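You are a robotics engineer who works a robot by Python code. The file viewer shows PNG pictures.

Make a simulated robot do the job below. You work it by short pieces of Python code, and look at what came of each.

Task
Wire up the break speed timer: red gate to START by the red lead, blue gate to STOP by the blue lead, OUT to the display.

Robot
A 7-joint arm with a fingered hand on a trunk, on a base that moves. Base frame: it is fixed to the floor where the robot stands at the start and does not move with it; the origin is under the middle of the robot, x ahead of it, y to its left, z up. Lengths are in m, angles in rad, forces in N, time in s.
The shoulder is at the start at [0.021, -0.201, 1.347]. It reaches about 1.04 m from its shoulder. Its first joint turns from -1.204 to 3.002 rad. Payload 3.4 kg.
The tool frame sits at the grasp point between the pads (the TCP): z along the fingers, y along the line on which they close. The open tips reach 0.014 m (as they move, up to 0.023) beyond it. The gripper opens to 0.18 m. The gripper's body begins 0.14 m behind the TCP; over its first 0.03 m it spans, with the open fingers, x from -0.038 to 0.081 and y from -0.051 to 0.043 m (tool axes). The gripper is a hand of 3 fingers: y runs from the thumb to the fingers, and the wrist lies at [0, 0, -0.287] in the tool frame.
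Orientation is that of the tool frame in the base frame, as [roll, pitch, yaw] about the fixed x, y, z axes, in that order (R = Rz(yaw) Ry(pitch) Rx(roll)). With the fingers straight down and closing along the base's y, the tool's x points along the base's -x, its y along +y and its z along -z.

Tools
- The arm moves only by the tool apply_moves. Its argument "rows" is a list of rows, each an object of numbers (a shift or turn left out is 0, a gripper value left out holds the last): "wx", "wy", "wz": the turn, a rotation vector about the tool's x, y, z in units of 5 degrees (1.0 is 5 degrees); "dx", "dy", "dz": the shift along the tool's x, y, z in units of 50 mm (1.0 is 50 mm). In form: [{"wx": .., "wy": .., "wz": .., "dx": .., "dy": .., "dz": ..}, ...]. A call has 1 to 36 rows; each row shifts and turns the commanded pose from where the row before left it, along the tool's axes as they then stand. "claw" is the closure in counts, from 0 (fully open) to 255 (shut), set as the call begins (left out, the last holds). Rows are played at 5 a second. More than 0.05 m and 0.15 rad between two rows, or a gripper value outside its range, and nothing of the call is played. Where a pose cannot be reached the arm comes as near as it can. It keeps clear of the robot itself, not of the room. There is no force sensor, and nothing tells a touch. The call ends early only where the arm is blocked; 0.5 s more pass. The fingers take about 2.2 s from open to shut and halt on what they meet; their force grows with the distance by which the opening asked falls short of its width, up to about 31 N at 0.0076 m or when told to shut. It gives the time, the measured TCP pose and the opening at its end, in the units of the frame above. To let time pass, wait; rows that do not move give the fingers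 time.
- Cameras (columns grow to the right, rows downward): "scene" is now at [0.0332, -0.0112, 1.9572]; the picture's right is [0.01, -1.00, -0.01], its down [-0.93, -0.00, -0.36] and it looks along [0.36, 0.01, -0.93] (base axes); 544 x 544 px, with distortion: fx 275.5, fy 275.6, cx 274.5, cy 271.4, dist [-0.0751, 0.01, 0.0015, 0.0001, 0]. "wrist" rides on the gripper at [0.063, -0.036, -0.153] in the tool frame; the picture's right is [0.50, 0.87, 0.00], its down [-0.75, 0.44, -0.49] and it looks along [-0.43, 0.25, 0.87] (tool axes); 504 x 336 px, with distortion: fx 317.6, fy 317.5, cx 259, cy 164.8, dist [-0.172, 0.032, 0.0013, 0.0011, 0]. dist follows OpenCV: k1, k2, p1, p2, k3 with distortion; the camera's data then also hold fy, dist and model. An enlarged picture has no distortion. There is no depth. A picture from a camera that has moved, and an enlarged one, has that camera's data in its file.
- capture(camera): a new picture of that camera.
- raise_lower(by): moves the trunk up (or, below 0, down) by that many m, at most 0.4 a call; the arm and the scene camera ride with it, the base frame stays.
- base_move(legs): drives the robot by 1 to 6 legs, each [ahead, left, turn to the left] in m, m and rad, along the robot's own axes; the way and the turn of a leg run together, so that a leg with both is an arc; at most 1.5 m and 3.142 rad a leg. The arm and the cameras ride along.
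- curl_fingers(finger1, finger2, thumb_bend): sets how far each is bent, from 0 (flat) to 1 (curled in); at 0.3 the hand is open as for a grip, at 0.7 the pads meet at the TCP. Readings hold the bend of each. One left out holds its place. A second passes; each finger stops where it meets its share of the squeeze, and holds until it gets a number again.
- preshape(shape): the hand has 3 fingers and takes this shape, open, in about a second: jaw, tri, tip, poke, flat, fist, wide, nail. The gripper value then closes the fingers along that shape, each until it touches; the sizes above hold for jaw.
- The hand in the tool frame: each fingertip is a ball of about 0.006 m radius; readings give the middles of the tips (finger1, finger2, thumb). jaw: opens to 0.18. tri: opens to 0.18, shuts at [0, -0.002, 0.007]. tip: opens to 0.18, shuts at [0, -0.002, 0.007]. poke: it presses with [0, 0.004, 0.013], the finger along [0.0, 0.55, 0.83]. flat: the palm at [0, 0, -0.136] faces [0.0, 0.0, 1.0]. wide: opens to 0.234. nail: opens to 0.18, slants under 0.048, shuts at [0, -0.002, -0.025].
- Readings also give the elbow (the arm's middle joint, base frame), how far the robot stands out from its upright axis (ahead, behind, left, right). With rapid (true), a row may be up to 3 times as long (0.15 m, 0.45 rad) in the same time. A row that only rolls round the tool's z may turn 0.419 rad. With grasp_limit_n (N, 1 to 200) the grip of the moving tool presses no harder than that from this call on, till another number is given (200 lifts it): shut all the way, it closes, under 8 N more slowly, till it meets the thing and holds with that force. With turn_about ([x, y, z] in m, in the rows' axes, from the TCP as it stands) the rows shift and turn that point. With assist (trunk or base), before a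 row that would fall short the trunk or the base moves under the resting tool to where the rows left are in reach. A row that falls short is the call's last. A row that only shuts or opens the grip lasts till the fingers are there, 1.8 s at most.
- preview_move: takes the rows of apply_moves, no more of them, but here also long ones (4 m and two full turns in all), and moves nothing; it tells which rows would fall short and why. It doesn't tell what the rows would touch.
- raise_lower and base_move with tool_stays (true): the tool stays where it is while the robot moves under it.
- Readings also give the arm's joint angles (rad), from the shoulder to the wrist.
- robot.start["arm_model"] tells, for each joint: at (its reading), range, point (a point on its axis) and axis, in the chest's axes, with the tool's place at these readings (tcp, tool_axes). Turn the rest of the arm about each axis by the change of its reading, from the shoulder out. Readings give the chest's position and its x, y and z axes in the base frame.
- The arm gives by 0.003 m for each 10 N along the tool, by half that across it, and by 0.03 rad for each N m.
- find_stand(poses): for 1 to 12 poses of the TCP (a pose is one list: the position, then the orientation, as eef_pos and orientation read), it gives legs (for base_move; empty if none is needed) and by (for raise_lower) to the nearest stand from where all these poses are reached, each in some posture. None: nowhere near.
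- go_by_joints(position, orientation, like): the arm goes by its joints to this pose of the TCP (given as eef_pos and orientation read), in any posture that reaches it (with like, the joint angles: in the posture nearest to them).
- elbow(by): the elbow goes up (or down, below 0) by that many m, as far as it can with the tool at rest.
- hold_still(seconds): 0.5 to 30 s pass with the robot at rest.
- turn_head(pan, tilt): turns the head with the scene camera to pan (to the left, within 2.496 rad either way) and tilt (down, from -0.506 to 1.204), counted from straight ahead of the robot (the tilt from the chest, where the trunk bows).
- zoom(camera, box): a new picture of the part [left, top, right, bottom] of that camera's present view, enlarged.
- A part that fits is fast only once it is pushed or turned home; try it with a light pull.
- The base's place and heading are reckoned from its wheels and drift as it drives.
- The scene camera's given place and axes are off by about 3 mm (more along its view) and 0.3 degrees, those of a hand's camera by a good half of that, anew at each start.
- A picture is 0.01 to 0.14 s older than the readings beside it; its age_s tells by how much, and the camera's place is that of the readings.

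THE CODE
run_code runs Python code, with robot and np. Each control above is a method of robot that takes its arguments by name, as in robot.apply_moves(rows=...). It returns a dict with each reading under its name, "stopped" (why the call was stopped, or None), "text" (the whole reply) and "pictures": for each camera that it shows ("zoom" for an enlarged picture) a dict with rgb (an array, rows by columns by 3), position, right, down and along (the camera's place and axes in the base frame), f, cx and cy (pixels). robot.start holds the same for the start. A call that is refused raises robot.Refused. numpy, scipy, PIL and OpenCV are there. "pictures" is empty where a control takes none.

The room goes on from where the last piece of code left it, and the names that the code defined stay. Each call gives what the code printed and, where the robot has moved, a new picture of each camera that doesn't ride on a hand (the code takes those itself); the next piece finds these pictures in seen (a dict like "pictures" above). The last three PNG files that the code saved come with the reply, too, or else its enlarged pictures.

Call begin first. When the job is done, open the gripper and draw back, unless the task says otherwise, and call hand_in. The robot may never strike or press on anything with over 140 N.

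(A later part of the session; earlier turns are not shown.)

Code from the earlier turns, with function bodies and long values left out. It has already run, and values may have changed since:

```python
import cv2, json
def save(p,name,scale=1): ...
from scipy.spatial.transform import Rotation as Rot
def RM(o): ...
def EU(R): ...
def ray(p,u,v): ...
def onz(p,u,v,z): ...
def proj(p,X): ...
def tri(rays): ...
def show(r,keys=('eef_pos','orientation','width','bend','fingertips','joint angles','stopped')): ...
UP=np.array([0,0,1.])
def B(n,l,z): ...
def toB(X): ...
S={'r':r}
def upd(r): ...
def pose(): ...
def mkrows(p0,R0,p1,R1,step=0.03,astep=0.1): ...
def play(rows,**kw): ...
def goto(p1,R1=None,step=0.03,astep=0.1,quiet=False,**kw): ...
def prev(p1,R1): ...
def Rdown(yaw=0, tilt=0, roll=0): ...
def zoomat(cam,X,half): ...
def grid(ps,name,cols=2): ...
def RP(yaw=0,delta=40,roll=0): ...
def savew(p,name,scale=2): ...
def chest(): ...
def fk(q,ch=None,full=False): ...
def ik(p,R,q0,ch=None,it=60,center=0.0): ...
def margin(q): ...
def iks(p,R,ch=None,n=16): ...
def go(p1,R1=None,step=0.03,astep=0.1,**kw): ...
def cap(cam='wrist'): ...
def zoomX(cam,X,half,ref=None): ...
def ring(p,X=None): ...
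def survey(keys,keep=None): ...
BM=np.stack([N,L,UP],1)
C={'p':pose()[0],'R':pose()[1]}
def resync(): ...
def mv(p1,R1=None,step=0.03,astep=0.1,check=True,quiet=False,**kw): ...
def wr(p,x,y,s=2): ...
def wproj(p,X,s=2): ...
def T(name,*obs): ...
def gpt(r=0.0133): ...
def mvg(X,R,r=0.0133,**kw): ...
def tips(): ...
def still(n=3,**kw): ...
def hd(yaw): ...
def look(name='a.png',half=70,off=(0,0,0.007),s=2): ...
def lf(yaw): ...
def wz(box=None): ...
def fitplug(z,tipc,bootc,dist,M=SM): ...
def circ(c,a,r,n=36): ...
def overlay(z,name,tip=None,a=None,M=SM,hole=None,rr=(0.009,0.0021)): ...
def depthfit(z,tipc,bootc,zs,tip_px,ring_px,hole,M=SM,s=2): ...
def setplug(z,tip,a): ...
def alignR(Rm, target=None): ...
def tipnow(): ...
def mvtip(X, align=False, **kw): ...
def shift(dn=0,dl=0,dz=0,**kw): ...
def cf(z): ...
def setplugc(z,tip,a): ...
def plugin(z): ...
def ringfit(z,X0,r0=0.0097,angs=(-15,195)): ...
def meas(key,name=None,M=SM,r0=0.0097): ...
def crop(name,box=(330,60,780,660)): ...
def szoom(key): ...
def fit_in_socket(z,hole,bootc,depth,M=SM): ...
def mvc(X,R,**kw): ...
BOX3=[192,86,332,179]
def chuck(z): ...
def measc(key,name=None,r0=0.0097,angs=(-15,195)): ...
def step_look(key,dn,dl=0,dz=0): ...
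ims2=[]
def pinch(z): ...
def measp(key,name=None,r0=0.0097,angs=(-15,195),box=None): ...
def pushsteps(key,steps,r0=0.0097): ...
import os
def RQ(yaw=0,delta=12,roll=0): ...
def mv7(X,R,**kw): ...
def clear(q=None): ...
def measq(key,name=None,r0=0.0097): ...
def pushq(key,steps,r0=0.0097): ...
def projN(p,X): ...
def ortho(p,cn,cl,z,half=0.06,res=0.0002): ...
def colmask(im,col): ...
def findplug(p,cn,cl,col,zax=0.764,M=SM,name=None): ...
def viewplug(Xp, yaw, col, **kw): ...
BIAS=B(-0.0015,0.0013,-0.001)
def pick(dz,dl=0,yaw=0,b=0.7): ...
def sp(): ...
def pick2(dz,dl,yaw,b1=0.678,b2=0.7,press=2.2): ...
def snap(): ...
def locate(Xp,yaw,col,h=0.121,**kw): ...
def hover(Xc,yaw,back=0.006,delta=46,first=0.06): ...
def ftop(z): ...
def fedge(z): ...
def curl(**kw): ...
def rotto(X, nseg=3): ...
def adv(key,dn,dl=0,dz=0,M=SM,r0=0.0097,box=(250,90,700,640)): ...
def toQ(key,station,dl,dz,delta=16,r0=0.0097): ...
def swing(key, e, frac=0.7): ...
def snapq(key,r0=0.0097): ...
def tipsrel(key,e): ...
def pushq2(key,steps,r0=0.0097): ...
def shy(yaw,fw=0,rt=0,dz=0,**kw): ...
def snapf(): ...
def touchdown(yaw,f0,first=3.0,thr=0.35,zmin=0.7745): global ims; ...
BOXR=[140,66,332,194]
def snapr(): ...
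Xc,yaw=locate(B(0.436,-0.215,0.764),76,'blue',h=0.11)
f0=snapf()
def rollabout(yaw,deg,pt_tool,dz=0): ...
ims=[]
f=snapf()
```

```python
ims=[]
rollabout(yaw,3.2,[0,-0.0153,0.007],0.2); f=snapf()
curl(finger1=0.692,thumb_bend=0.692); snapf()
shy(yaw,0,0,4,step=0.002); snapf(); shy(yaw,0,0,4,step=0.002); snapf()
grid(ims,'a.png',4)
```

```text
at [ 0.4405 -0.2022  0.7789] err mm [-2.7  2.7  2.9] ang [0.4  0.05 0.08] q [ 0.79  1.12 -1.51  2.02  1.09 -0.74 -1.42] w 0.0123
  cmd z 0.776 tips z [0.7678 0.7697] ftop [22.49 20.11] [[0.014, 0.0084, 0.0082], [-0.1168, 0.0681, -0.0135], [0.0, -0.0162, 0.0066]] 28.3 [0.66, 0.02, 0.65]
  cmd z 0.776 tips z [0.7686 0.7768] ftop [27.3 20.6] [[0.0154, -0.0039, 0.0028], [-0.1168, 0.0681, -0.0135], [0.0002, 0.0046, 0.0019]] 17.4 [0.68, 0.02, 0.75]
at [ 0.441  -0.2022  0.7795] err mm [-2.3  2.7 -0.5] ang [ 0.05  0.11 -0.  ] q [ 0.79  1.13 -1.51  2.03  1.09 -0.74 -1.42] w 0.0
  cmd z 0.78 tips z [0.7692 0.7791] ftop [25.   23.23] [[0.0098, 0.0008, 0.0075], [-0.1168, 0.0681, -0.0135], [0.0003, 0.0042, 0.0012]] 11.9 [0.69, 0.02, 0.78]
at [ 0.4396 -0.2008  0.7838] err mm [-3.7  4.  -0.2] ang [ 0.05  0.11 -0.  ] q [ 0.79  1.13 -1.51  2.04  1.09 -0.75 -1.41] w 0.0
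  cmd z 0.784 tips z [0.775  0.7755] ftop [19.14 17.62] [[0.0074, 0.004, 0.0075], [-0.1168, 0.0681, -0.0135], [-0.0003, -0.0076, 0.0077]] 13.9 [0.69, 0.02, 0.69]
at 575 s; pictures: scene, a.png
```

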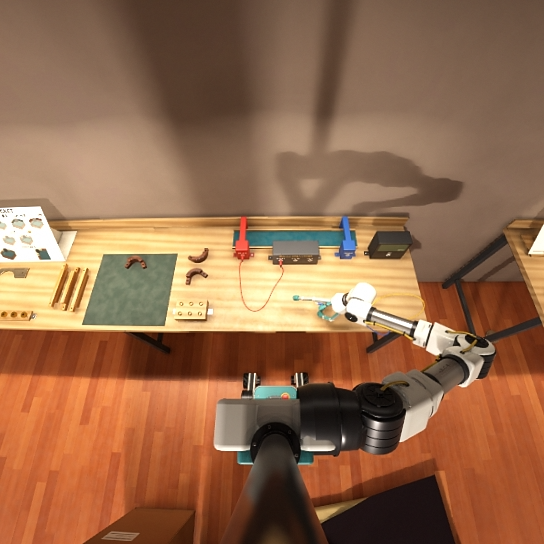

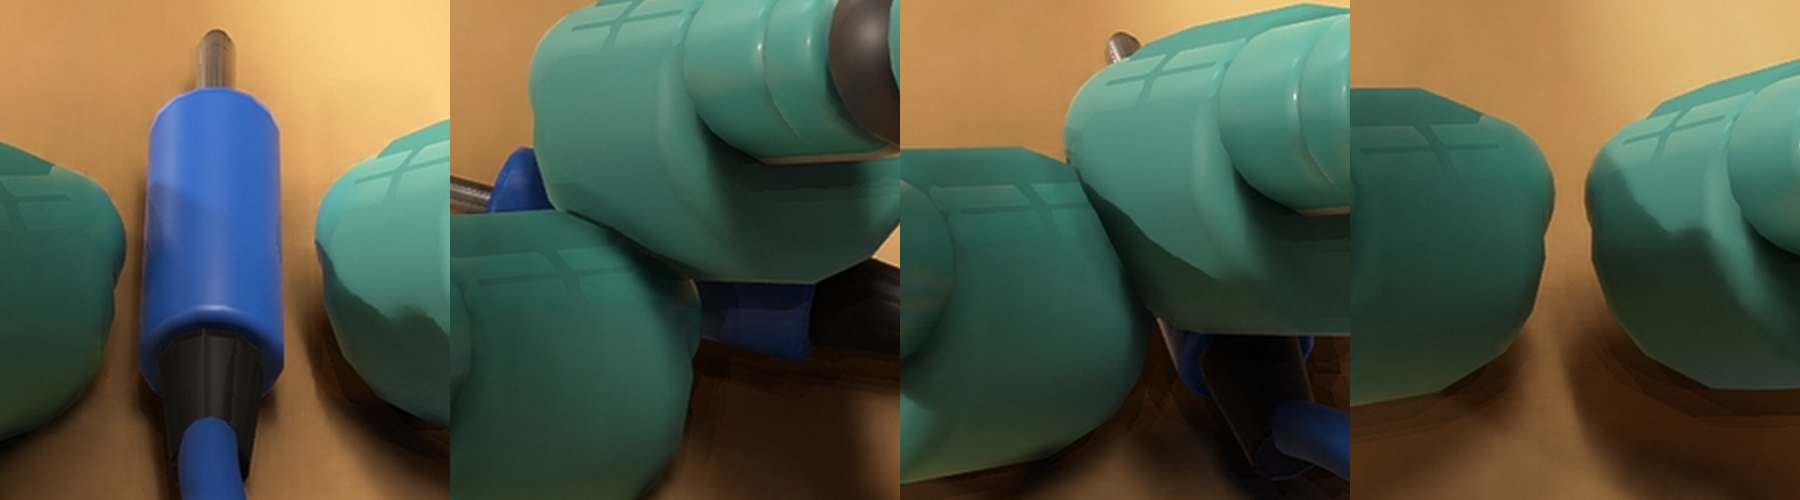

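```python
shy(yaw,0,0,12); shy(yaw,0,0,40,step=0.012)
savew(cap(),'b.png')
zs=zoomX('scene',B(0.44,-0.3,0.76),45); save(zs,'a.png',2)
print(S['r']['text'])
```

```text
at [ 0.4407 -0.2012  0.7965] err mm [-2.6  3.7  0.5] ang [ 0.05  0.11 -0.  ] q [ 0.83  1.15 -1.53  2.07  1.1  -0.76 -1.4 ] w 0.0
at [ 0.4396 -0.2015  0.8364] err mm [-3.7  3.4  0.4] ang [ 0.05  0.11 -0.  ] q [ 0.88  1.19 -1.5   2.15  1.15 -0.82 -1.39] w 0.0
time_s: 577.1
eef_pos: [0.4807, 0.0524, 0.8364]
orientation: [2.931, 0.386, -1.857]
width: 0.0
shape: fingers
bend: [0.69, 0.02, 0.69]
fingertips: [[0.0074, 0.004, 0.0075], [-0.1168, 0.0681, -0.0135], [-0.0003, -0.0076, 0.0077]]
joint angles: [0.876, 1.194, -1.496, 2.147, 1.15, -0.822, -1.389]
elbow: [0.4112, -0.3905, 1.2374]
joints allow a turn about the tool's z of: [4.538, -1.571]
trunk travel left (down, up): [-0.453, 0.089]
robot x, y, heading: [0.0013, -0.0023, 0.539]
stands out: [0.485, 0.271, 0.254, 0.627]
chest position: [0.0054, -0.0047, 1.3456]
chest axes: [[0.8583, 0.513, -0.0064], [-0.513, 0.8584, 0.0051], [0.0081, -0.0011, 1.0]]
head pan, tilt: [-0.002, 1.1]
at 577 s; pictures: scene, b.png, a.png
```

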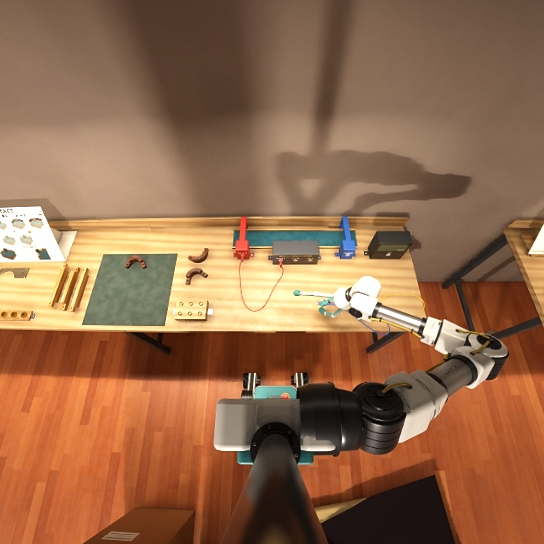

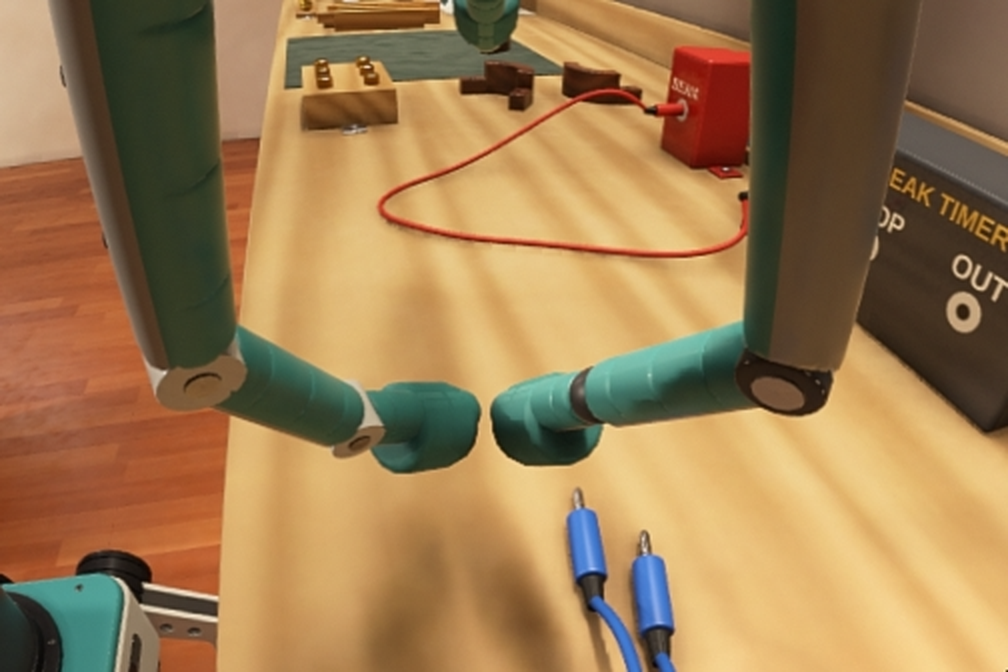

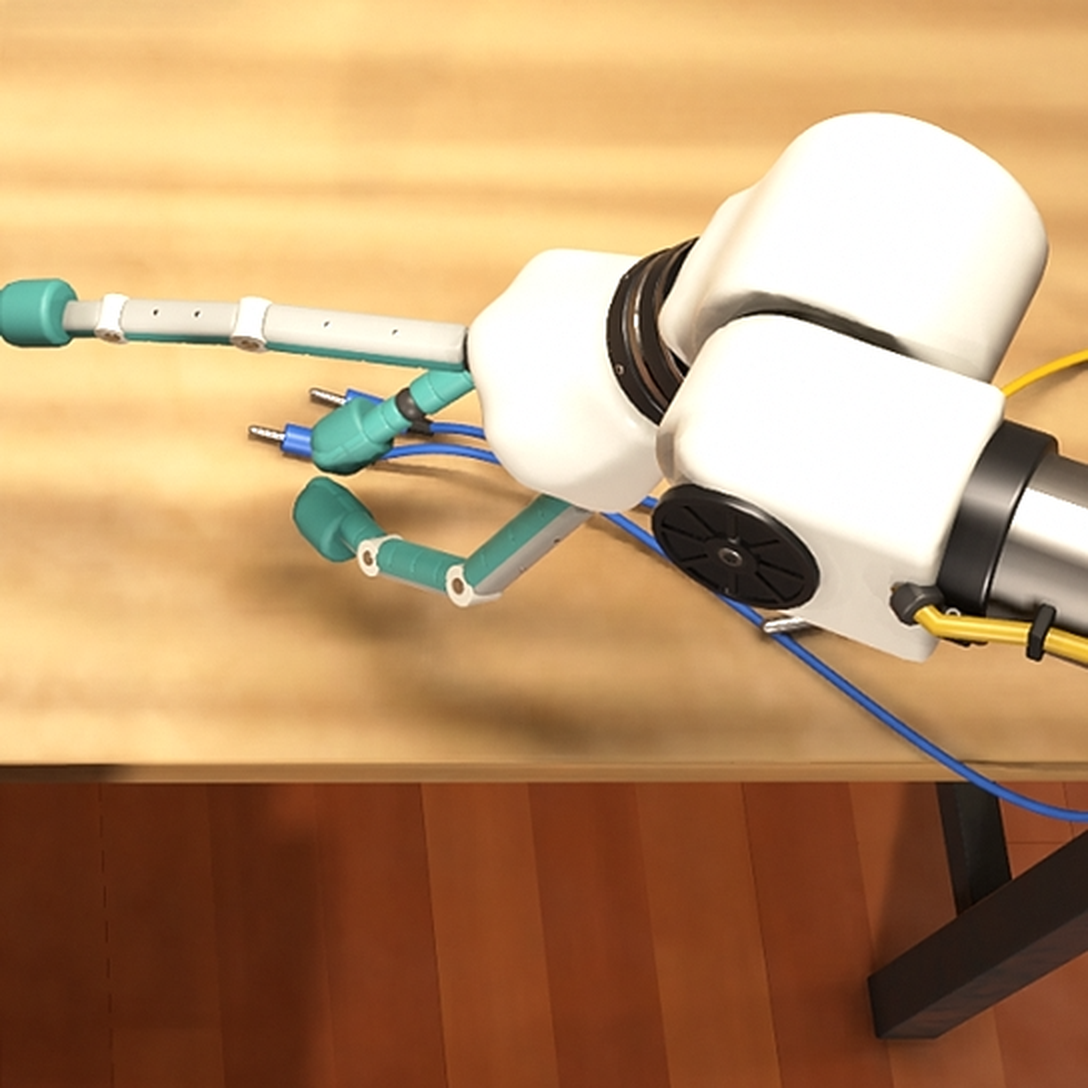

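```python
shy(yaw,0,0,30,step=0.012)
def rep(tag=''):
    r=S['r']; print(tag,r['shape'],r['bend'],r['fingertips'],'sp',sp(),'w',r['width'])
for lim in (4,200):
    curl(finger1=0.642,thumb_bend=0.642); still(1,grasp_limit_n=lim); rep(f'lim {lim} open')
    curl(finger1=0.712,thumb_bend=0.712); rep(' .71'); upd(robot.hold_still(seconds=1)); rep(' wait')
    curl(finger1=0.742,thumb_bend=0.742); rep(' .74'); upd(robot.hold_still(seconds=1)); rep(' wait')
curl(finger1=0.642,thumb_bend=0.642); rep()
```

```text
at [ 0.441  -0.2014  0.8668] err mm [-2.3  3.4  0.8] ang [ 0.13  0.03 -0.  ] q [ 0.92  1.22 -1.47  2.2   1.19 -0.87 -1.38] w 0.0
lim 4 open fingers [0.64, 0.02, 0.65] [[0.0167, 0.0106, 0.0073], [-0.1168, 0.0681, -0.0135], [0.0, -0.02, 0.0075]] sp 34.9 w 0.0188
 .71 fingers [0.69, 0.02, 0.69] [[0.0083, 0.0049, 0.0064], [-0.1168, 0.0681, -0.0135], [-0.0004, -0.0085, 0.0069]] sp 16.0 w 0.0014
 wait fingers [0.7, 0.02, 0.7] [[0.0043, 0.0032, 0.0069], [-0.1168, 0.0681, -0.0135], [-0.0002, -0.0057, 0.0068]] sp 10.0 w 0.0
 .74 fingers [0.7, 0.02, 0.72] [[0.0042, 0.005, 0.0058], [-0.1168, 0.0681, -0.0135], [0.0003, -0.0034, 0.0062]] sp 9.3 w 0.0
 wait fingers [0.7, 0.02, 0.72] [[0.0042, 0.005, 0.0058], [-0.1168, 0.0681, -0.0135], [0.0001, -0.0022, 0.0047]] sp 8.4 w 0.0
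lim 200 open fingers [0.64, 0.02, 0.64] [[0.0176, 0.0102, 0.0069], [-0.1168, 0.0681, -0.0135], [0.0003, -0.02, 0.007]] sp 34.8 w 0.0194
 .71 fingers [0.7, 0.02, 0.7] [[0.0041, 0.0041, 0.0063], [-0.1168, 0.0681, -0.0135], [0.0003, -0.0062, 0.0075]] sp 11.0 w 0.0
 wait fingers [0.7, 0.02, 0.7] [[0.0041, 0.0041, 0.0063], [-0.1168, 0.0681, -0.0135], [0.0003, -0.0062, 0.0075]] sp 11.0 w 0.0
 .74 fingers [0.71, 0.02, 0.72] [[0.0014, 0.0047, 0.0034], [-0.1168, 0.0681, -0.0135], [-0.0002, -0.0033, 0.0065]] sp 8.7 w 0.0
 wait fingers [0.71, 0.02, 0.72] [[0.0014, 0.0047, 0.0034], [-0.1168, 0.0681, -0.0135], [-0.0002, -0.0033, 0.0065]] sp 8.7 w 0.0
 fingers [0.64, 0.02, 0.63] [[0.0171, 0.0103, 0.0067], [-0.1168, 0.0681, -0.0135], [0.0, -0.0201, 0.0071]] sp 34.9 w 0.0194
at 591 s; pictures: scene
```

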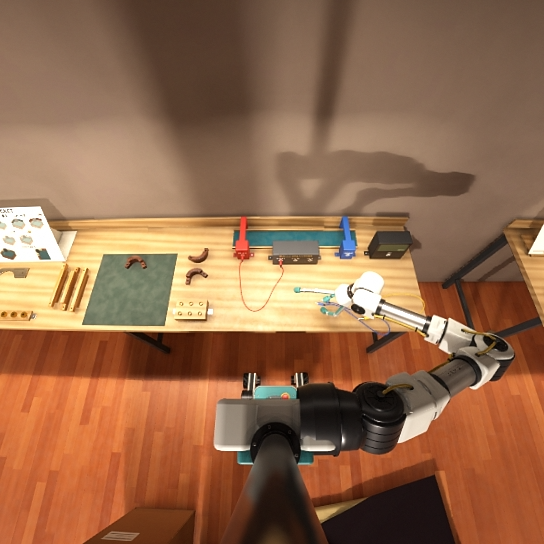

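```python
shy(yaw,0,0,40,step=0.012)
ims=[]
def look():
    ims.append(np.asarray(cap()['rgb'])[::-1,::-1]); zs=zoomX('scene',pose()[0]+UP*0.03,35); ims2.append(np.asarray(zs['rgb']))
ims2=[]
upd(robot.preshape(shape='nail')); rep('nail')
for c in (170,200,225,245):
    still(8,claw=c); rep(str(c)); look()
grid(ims,'a.png',2); grid(ims2,'b.png',2)
```

```text
at [ 0.4416 -0.2014  0.907 ] err mm [-1.7  3.4  1. ] ang [ 0.13  0.03 -0.  ] q [ 0.96  1.26 -1.42  2.26  1.26 -0.94 -1.38] w 0.0194
nail nail [0.3, 0.3, 0.29] [[0.0836, 0.0483, 0.0087], [-0.0836, 0.0482, 0.0068], [-0.0007, -0.0963, 0.0082]] sp 167.4 w 0.1798
170 nail [0.58, 0.59, 0.48] [[0.0308, 0.0184, -0.0077], [-0.0311, 0.0178, -0.0091], [0.0001, -0.036, -0.009]] sp 62.5 w 0.0603
200 nail [0.67, 0.66, 0.48] [[0.022, 0.0134, -0.0249], [-0.0218, 0.0131, -0.0252], [0.0, -0.0258, -0.0251]] sp 45.0 w 0.038
225 nail [0.71, 0.71, 0.48] [[0.0152, 0.0078, -0.0251], [-0.0143, 0.0088, -0.0244], [0.0, -0.017, -0.0248]] sp 29.1 w 0.0203
245 nail [0.73, 0.73, 0.48] [[0.0094, 0.0035, -0.025], [-0.0082, 0.0045, -0.0248], [0.0006, -0.0096, -0.0248]] sp 15.8 w 0.0074
at 603 s; pictures: scene, a.png, b.png
```

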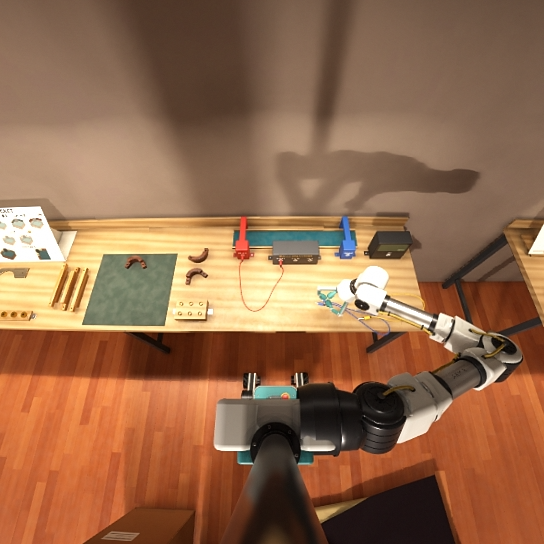

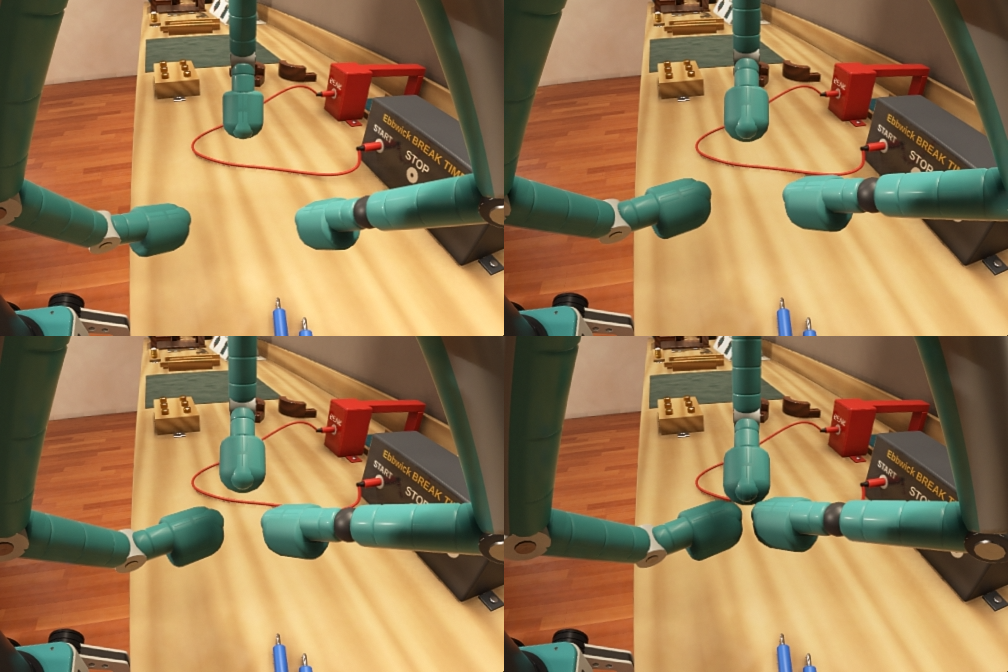

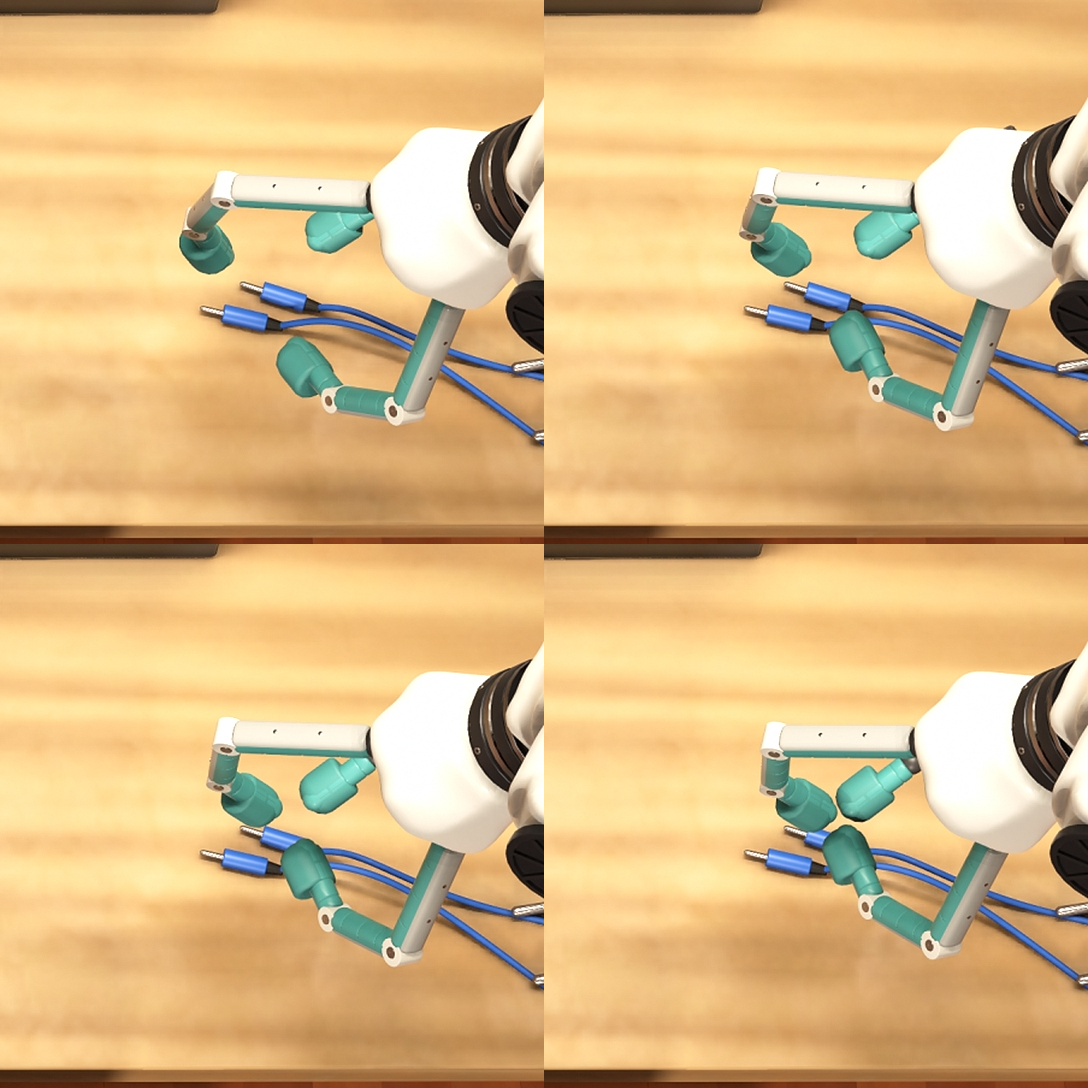

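```python
upd(robot.preshape(shape='jaw')); still(1,grasp_limit_n=5)
curl(finger1=0.05,finger2=0.02,thumb_bend=0.5); upd(robot.hold_still(seconds=3)); rep()
Xc,yaw=locate(B(0.468,-0.215,0.764),76,'blue',h=0.11); print(toB(Xc),yaw); rep()
z=zoomX('wrist',Xc,100); XA,yawA=findplug(z,0.487,-0.235,'blue',name='c.png')
```

```text
fingers [0.05, 0.07, 0.4] [[0.1141, 0.0648, -0.0096], [-0.112, 0.0639, -0.0103], [-0.0001, -0.0625, 0.0101]] sp 172.1 w 0.158
at [ 0.4738 -0.1805  0.8824] err mm [-2.5  1.1  1.4] ang [ 0.17  0.3  -0.32] q [ 1.1   0.93 -1.51  2.11  1.17 -1.36 -1.18] w 0.1508
centre [ 0.473  -0.2094] yaw 75.9 len 0.0272 wid 0.0106
[ 0.473  -0.2094  0.764 ] 75.90547799966598
 fingers [0.05, 0.07, 0.5] [[0.1141, 0.0648, -0.0096], [-0.112, 0.0639, -0.0103], [-0.0001, -0.0519, 0.0071]] sp 164.1 w 0.149
centre [ 0.4869 -0.2333] yaw 71.6 len 0.0254 wid 0.0107
at 611 s; pictures: scene, b.png, a.png, c.png
```

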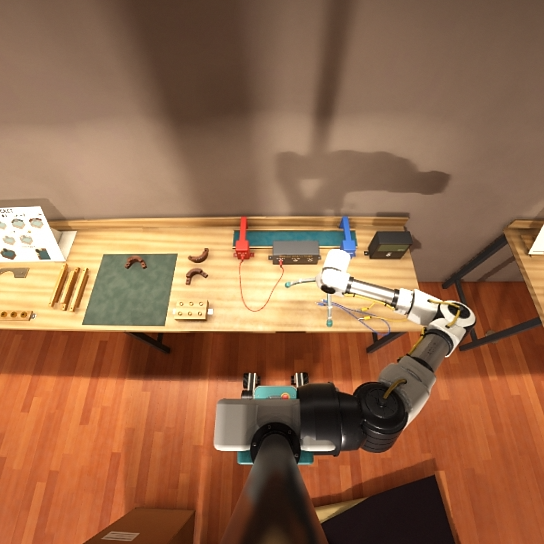

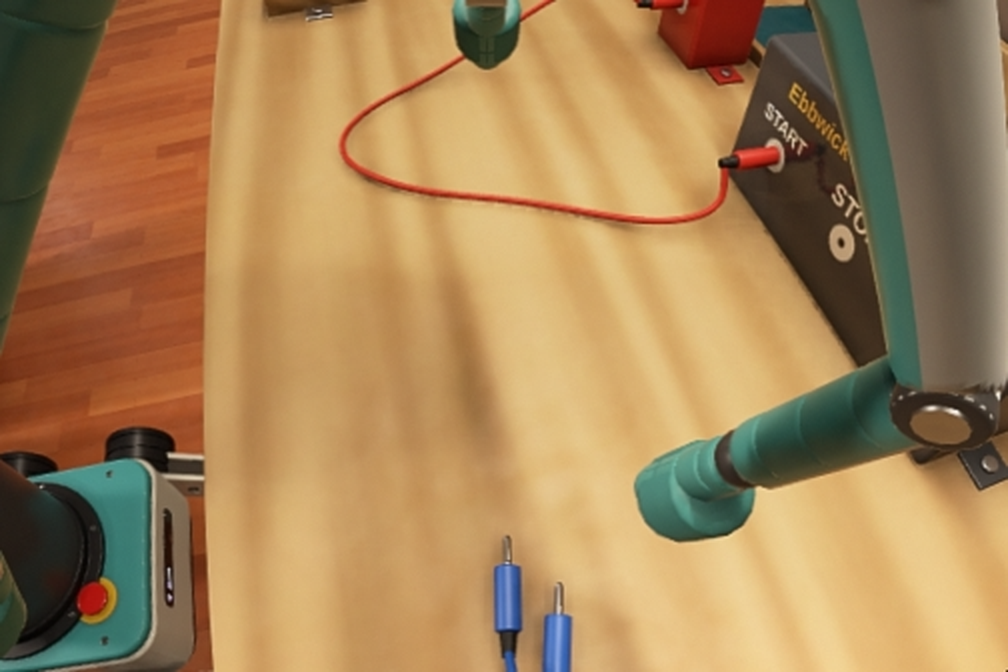

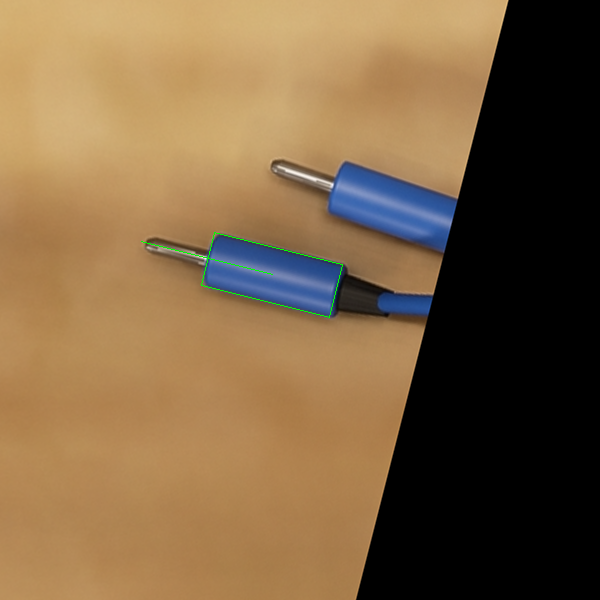

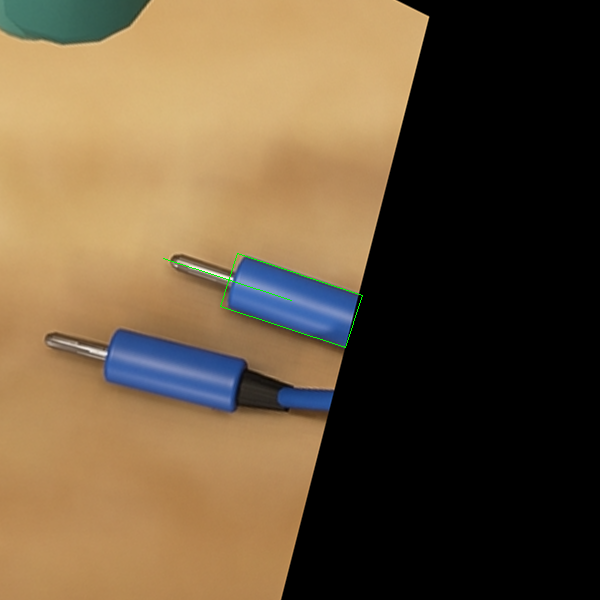

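```python
curl(thumb_bend=0.42); upd(robot.hold_still(seconds=1.5)); rep()
tt=np.array(S['r']['fingertips'][2]); Rv=RP(yaw,88); rt=BM@np.array([np.sin(np.radians(yaw)),-np.cos(np.radians(yaw)),0])
B2=np.array([-0.0025,0.0022,0.0])@BM.T
T=Xc+hd(yaw)*0.014+rt*0.0165; T[2]=0.7705
mv(T+UP*0.04-Rv@tt-B2,Rv,step=0.02); mv(T+UP*0.012-Rv@tt-B2,Rv,step=0.008); print(tips())
savew(cap(),'a.png')
```

```text
fingers [0.05, 0.07, 0.42] [[0.1141, 0.0648, -0.0096], [-0.112, 0.0639, -0.0103], [-0.0002, -0.0707, 0.008]] sp 178.1 w 0.1625
at [ 0.4408 -0.1524  0.8213] err mm [-3.2  0.9  1.6] ang [-0.17  0.17 -0.22] q [ 1.    0.84 -1.59  2.09  1.01 -1.35 -1.06] w 0.1625
at [ 0.4417 -0.1509  0.7938] err mm [-2.2  2.4  2.1] ang [ 0.07  0.18 -0.04] q [ 0.96  0.82 -1.6   2.04  0.97 -1.31 -1.07] w 0.1625
[[ 0.3157 -0.1879  0.8014]
 [ 0.4738 -0.0264  0.8087]
 [ 0.4927 -0.1996  0.7844]]
at 617 s; pictures: scene, a.png
```

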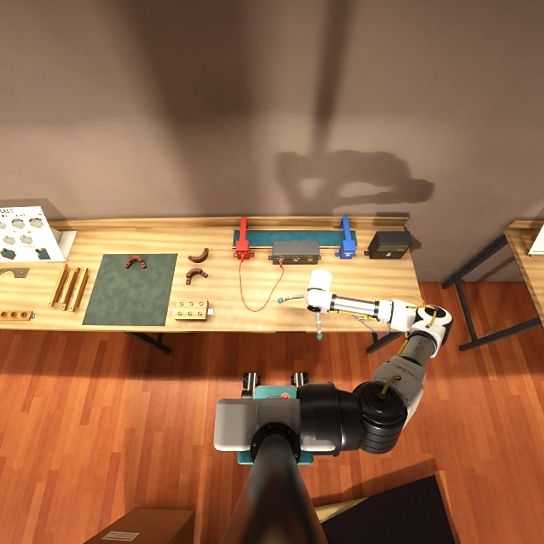

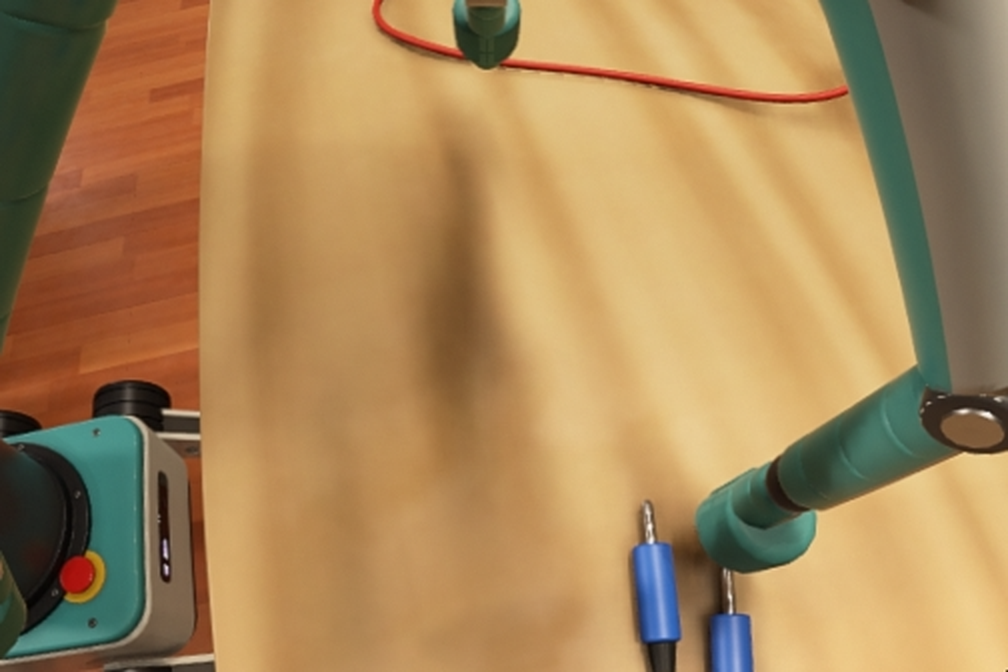

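```python
ims=[]
def lk(): ims.append(np.asarray(cap()['rgb'])[::-1,::-1]); print(tips()[2],S['r']['fingertips'][2])
shy(yaw,0,-1,-13); lk()
shy(yaw,-4,-8,0); lk()
shy(yaw,-8,-8,0); lk()
shy(yaw,-3,-12,0); lk()
grid(ims,'a.png',2)
```

```text
at [ 0.4401 -0.1507  0.7804] err mm [-2.9  2.4  1.7] ang [-0.05  0.05 -0.1 ] q [ 0.94  0.81 -1.61  2.01  0.95 -1.3  -1.08] w 0.1625
[ 0.491  -0.1996  0.7712] [-0.0002, -0.0707, 0.008]
at [ 0.4317 -0.1516  0.7788] err mm [-2.5  3.4  0.1] ang [-0.05  0.22 -0.21] q [ 0.93  0.82 -1.62  2.03  0.93 -1.3  -1.06] w 0.1625
[ 0.4825 -0.2006  0.7694] [-0.0002, -0.0707, 0.008]
at [ 0.4211 -0.1575  0.7808] err mm [-3.5  3.3  2.1] ang [-0.05  0.22 -0.1 ] q [ 0.92  0.84 -1.62  2.06  0.92 -1.29 -1.05] w 0.1625
[ 0.472  -0.2064  0.7714] [-0.0002, -0.0707, 0.008]
at [ 0.4095 -0.1573  0.78  ] err mm [-2.7  3.5  1.3] ang [-0.05  0.22 -0.1 ] q [ 0.91  0.86 -1.63  2.09  0.9  -1.3  -1.03] w 0.1626
[ 0.4603 -0.2062  0.7706] [-0.0002, -0.0707, 0.008]
at 621 s; pictures: scene, a.png
```

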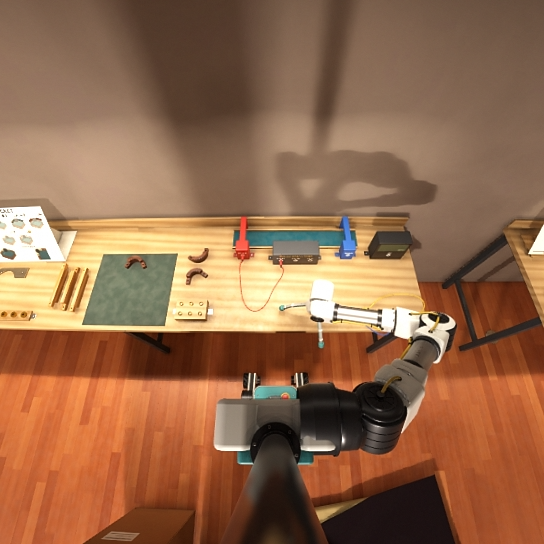

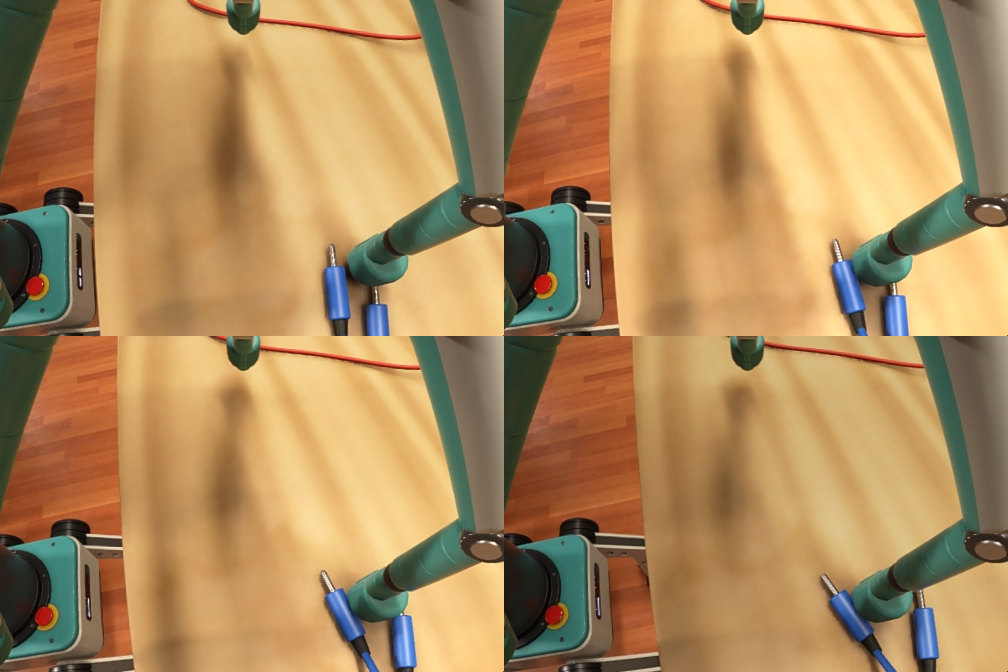

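```python
ims=[]
shy(yaw,-13,4,0); lk()
shy(yaw,-3,-8,0); lk()
shy(yaw,0,-8,0); lk()
shy(yaw,0,-8,0); lk()
grid(ims,'a.png',2)
```

```text
at [ 0.4106 -0.17    0.7795] err mm [-2.3  4.4  0.8] ang [-0.09  0.09 -0.16] q [ 0.91  0.89 -1.62  2.09  0.9  -1.28 -1.06] w 0.1626
[ 0.4615 -0.2189  0.7703] [-0.0002, -0.0707, 0.008]
at [ 0.4011 -0.1711  0.7804] err mm [-3.3  4.2  1.7] ang [-0.09  0.09 -0.16] q [ 0.9   0.9  -1.63  2.12  0.88 -1.28 -1.04] w 0.1626
[ 0.452  -0.22    0.7712] [-0.0002, -0.0707, 0.008]
at [ 0.3948 -0.17    0.7793] err mm [-1.9  3.4  0.6] ang [-0.09  0.09 -0.27] q [ 0.89  0.9  -1.63  2.13  0.87 -1.29 -1.03] w 0.1626
[ 0.4455 -0.219   0.7701] [-0.0002, -0.0707, 0.008]
at [ 0.3868 -0.1688  0.78  ] err mm [-2.1  2.6  1.3] ang [-0.09  0.09 -0.16] q [ 0.88  0.91 -1.64  2.15  0.85 -1.29 -1.01] w 0.1626
[ 0.4376 -0.2177  0.7708] [-0.0002, -0.0707, 0.008]
at 626 s; pictures: scene, a.png
```

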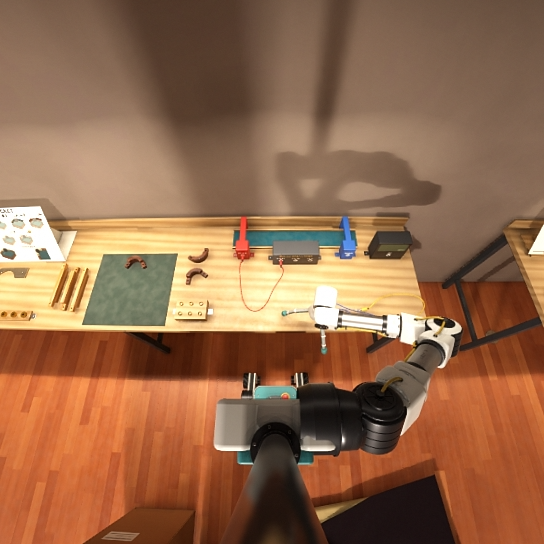

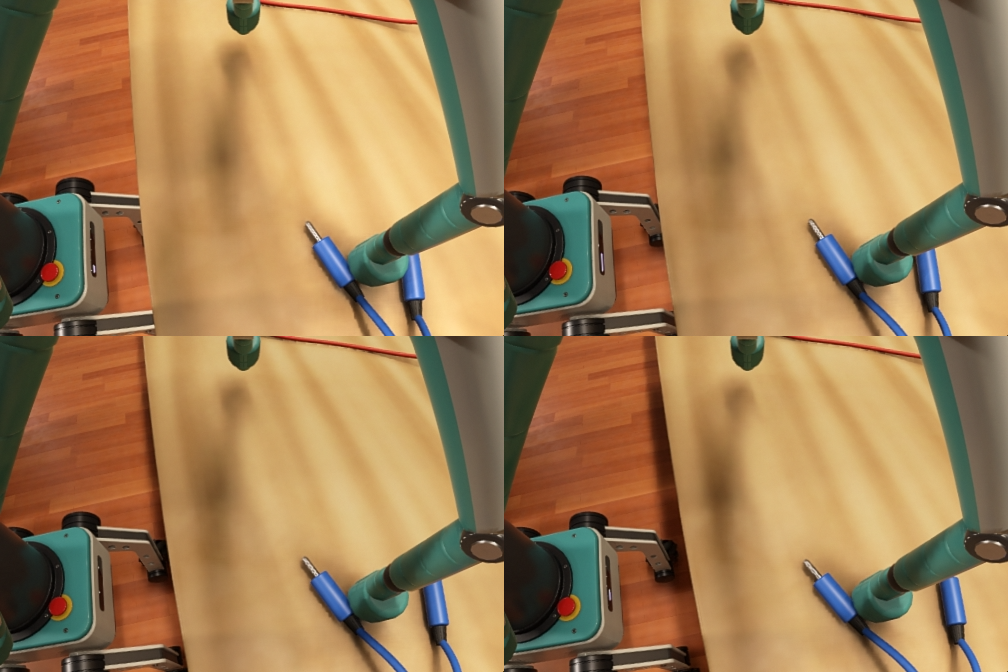

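```python
shy(yaw,0,3,3); shy(yaw,0,0,50,step=0.012)
still(1,grasp_limit_n=200); curl(finger1=0.662,finger2=0.02,thumb_bend=0.662); upd(robot.hold_still(seconds=1)); still(1,grasp_limit_n=5); rep()
Xc,yaw=locate(B(0.425,-0.207,0.764),105,'blue',h=0.11); print(toB(Xc),yaw,clear())
```

```text
at [ 0.3888 -0.1687  0.7835] err mm [-3.   3.4  1.8] ang [-0.01  0.18 -0.16] q [ 0.88  0.91 -1.63  2.15  0.86 -1.3  -1.02] w 0.1626
at [ 0.3896 -0.1677  0.8334] err mm [-2.2  4.5  1.7] ang [-0.01  0.1  -0.27] q [ 0.96  0.95 -1.61  2.26  0.94 -1.37 -1.  ] w 0.1626
 fingers [0.66, 0.02, 0.66] [[0.0125, 0.0066, 0.0068], [-0.1166, 0.068, -0.013], [0.0001, -0.0157, 0.0077]] sp 25.5 w 0.0116
at [ 0.4137 -0.1694  0.8822] err mm [-2.4  4.4  1.2] ang [ 0.26  0.22 -0.05] q [ 1.1   0.98 -1.58  2.25  1.16 -1.36 -1.58] w 0.0116
centre [ 0.4221 -0.2126] yaw 111.1 len 0.0273 wid 0.0105
[ 0.4221 -0.2126  0.764 ] 111.1252994224487 {'block': array([ 0.355, -0.17 ,  1.173]), 'ax6': array([ 0.96, -0.27, -0.05]), 'wrist': array([ 0.419, -0.188,  1.17 ]), 'fore': array([ 0.293, -0.401,  1.208]), 'elbow': array([ 0.237, -0.5  ,  1.238])}
at 633 s; pictures: scene, b.png, a.png
```

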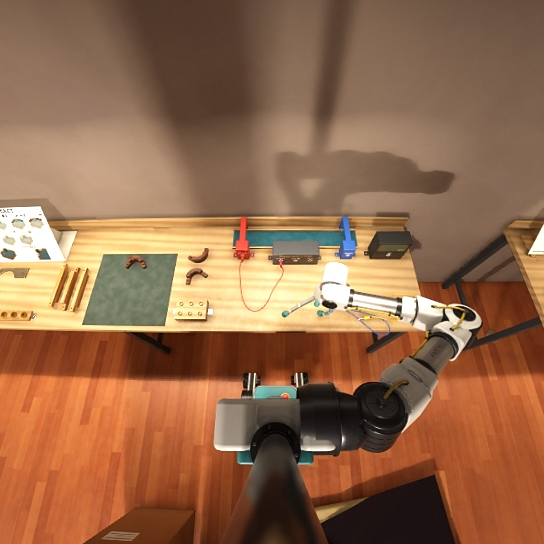

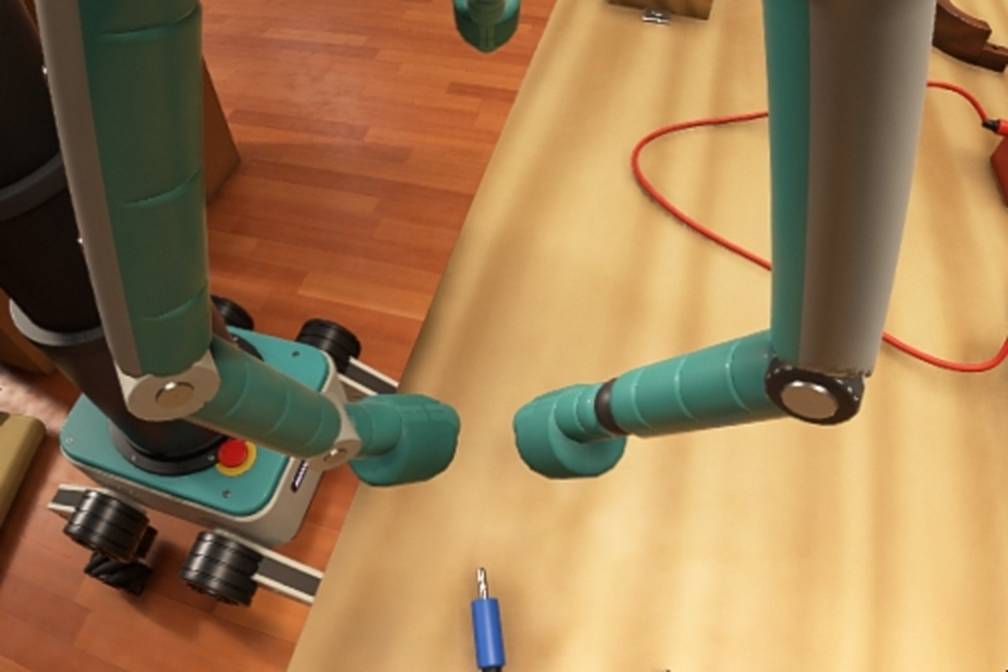

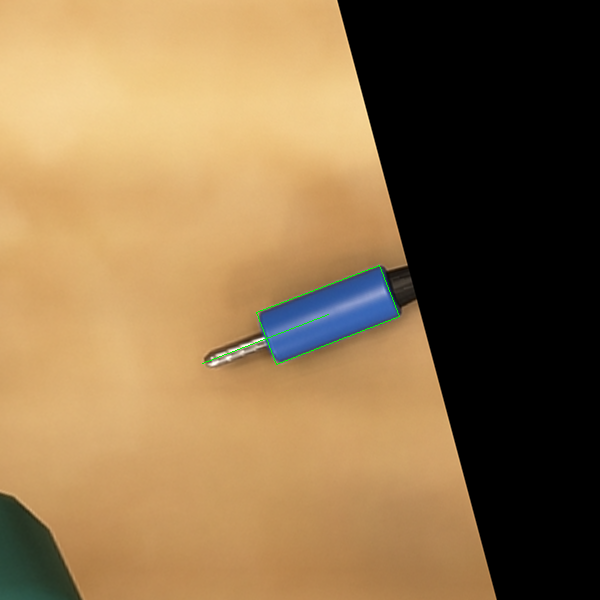

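```python
BIAS_old=BIAS.copy(); BIAS=B(-0.0026,0.0028,0.0005)
G,R,z=hover(Xc,yaw,back=0.003,delta=68,first=0.05); f0=ftop(z); print(f0,clear())
```

```text
at [ 0.4221 -0.2114  0.8264] err mm [-2.3  3.5  0.9] ang [ 0.18  0.15 -0.36] q [ 1.01  1.08 -1.53  1.99  1.49 -1.08 -2.15] w 0.0116
at [ 0.4224 -0.2108  0.7981] err mm [-2.1  4.1  0.6] ang [ 0.18  0.15 -0.36] q [ 0.99  1.05 -1.57  1.94  1.47 -1.02 -2.17] w 0.0116
at [ 0.4204 -0.2124  0.786 ] err mm [-4.1  2.5  0.5] ang [ 0.18  0.15 -0.36] q [ 0.97  1.04 -1.57  1.92  1.46 -1.01 -2.18] w 0.0116
[[ 0.4104 -0.2212  0.7766]
 [ 0.3773 -0.1002  0.8489]
 [ 0.4345 -0.2116  0.7757]]
[22.1561 20.4164] {'block': array([ 0.413, -0.265,  1.078]), 'ax6': array([ 0.69, -0.64, -0.34]), 'wrist': array([ 0.458, -0.307,  1.056]), 'fore': array([ 0.285, -0.45 ,  1.167]), 'elbow': array([ 0.204, -0.517,  1.222])}
at 637 s; pictures: scene, a.png
```

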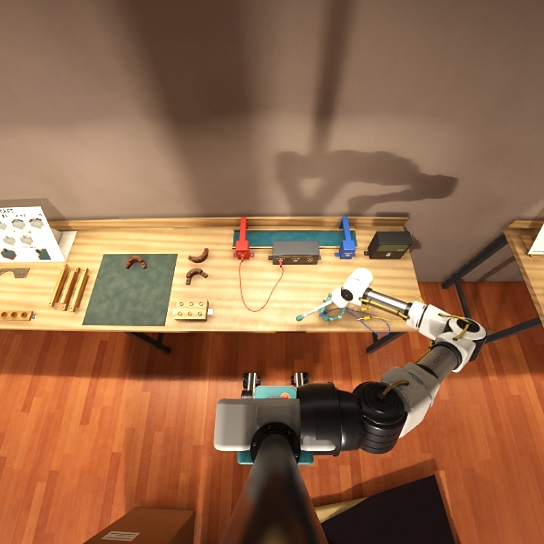

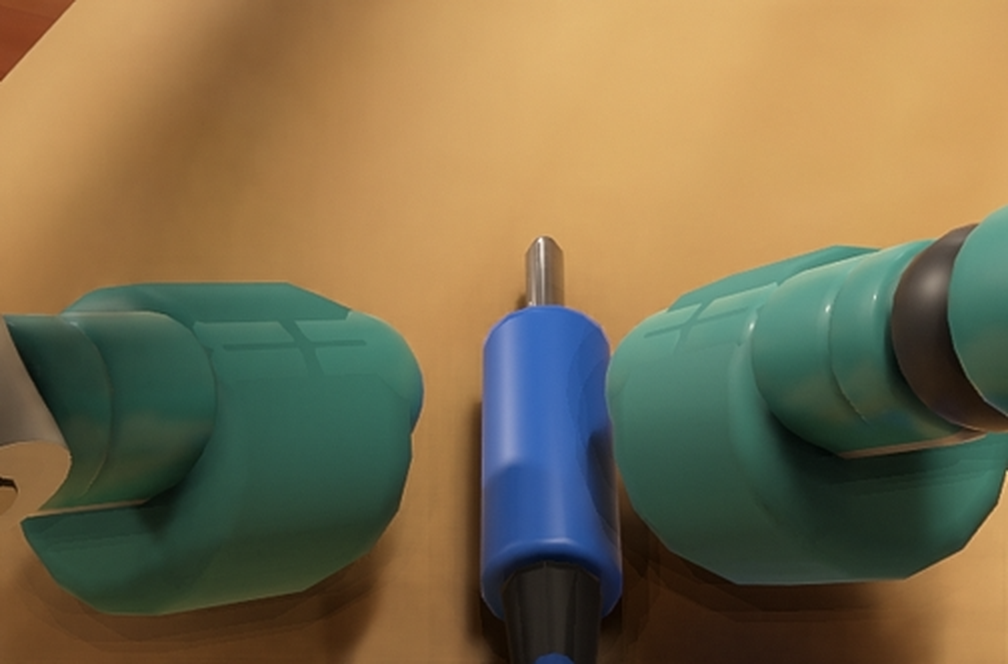

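```python
def bar(z,col='blue'):
    im=np.asarray(z['rgb'])[::-1,::-1].copy(); m=colmask(im,col).astype(np.uint8)
    m=cv2.morphologyEx(m,cv2.MORPH_OPEN,np.ones((7,31),np.uint8)); n,lab,st,ce=cv2.connectedComponentsWithStats(m)
    if n<2: return None
    i=min(range(1,n),key=lambda i:abs(ce[i][0]-257)); ys,xs=np.nonzero(lab==i)
    return np.array([xs.mean()*2,ys.min()*2]).round(1)
def snapf(col='blue'):
    z=wz(BOX3); savew(z,'t.png'); ims.append(crop('t.png',(290,110,740,650))); os.remove('t.png'); f=ftop(z); t=S['r']['fingertips']
    print('  cmd z',round(C['p'][2],4),'tcp',round(pose()[0][2],4),'ftop',f.round(2),'bar',bar(z,col),t[0],t[2],sp(),S['r']['bend']); return f
ims=[]
shy(yaw,0,2.7,0,quiet=True); upd(robot.hold_still(seconds=0.5)); f0=snapf()
shy(yaw,0,0,-4,quiet=True); snapf(); shy(yaw,0,0,-3,quiet=True); snapf(); shy(yaw,0,0,-1,quiet=True); f=snapf()
grid(ims,'a.png',len(ims))
```

```text
cmd z 0.7855 tcp 0.7866 ftop [22.18 20.42] bar [508.6 312. ] [0.0131, 0.0068, 0.0067] [0.0001, -0.0157, 0.0077] 26.0 [0.66, 0.02, 0.66]
  cmd z 0.7815 tcp 0.7819 ftop [22.15 20.41] bar [513.8 276. ] [0.0131, 0.0068, 0.0067] [0.0001, -0.0157, 0.0077] 26.0 [0.66, 0.02, 0.66]
  cmd z 0.7785 tcp 0.7798 ftop [22.18 20.42] bar [508.6 256. ] [0.0131, 0.0068, 0.0067] [0.0001, -0.0157, 0.0077] 26.0 [0.66, 0.02, 0.66]
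  cmd z 0.7775 tcp 0.7788 ftop [22.16 20.41] bar [507.7 248. ] [0.0131, 0.0068, 0.0067] [0.0001, -0.0157, 0.0077] 26.0 [0.66, 0.02, 0.66]
at 640 s; pictures: scene, a.png
```

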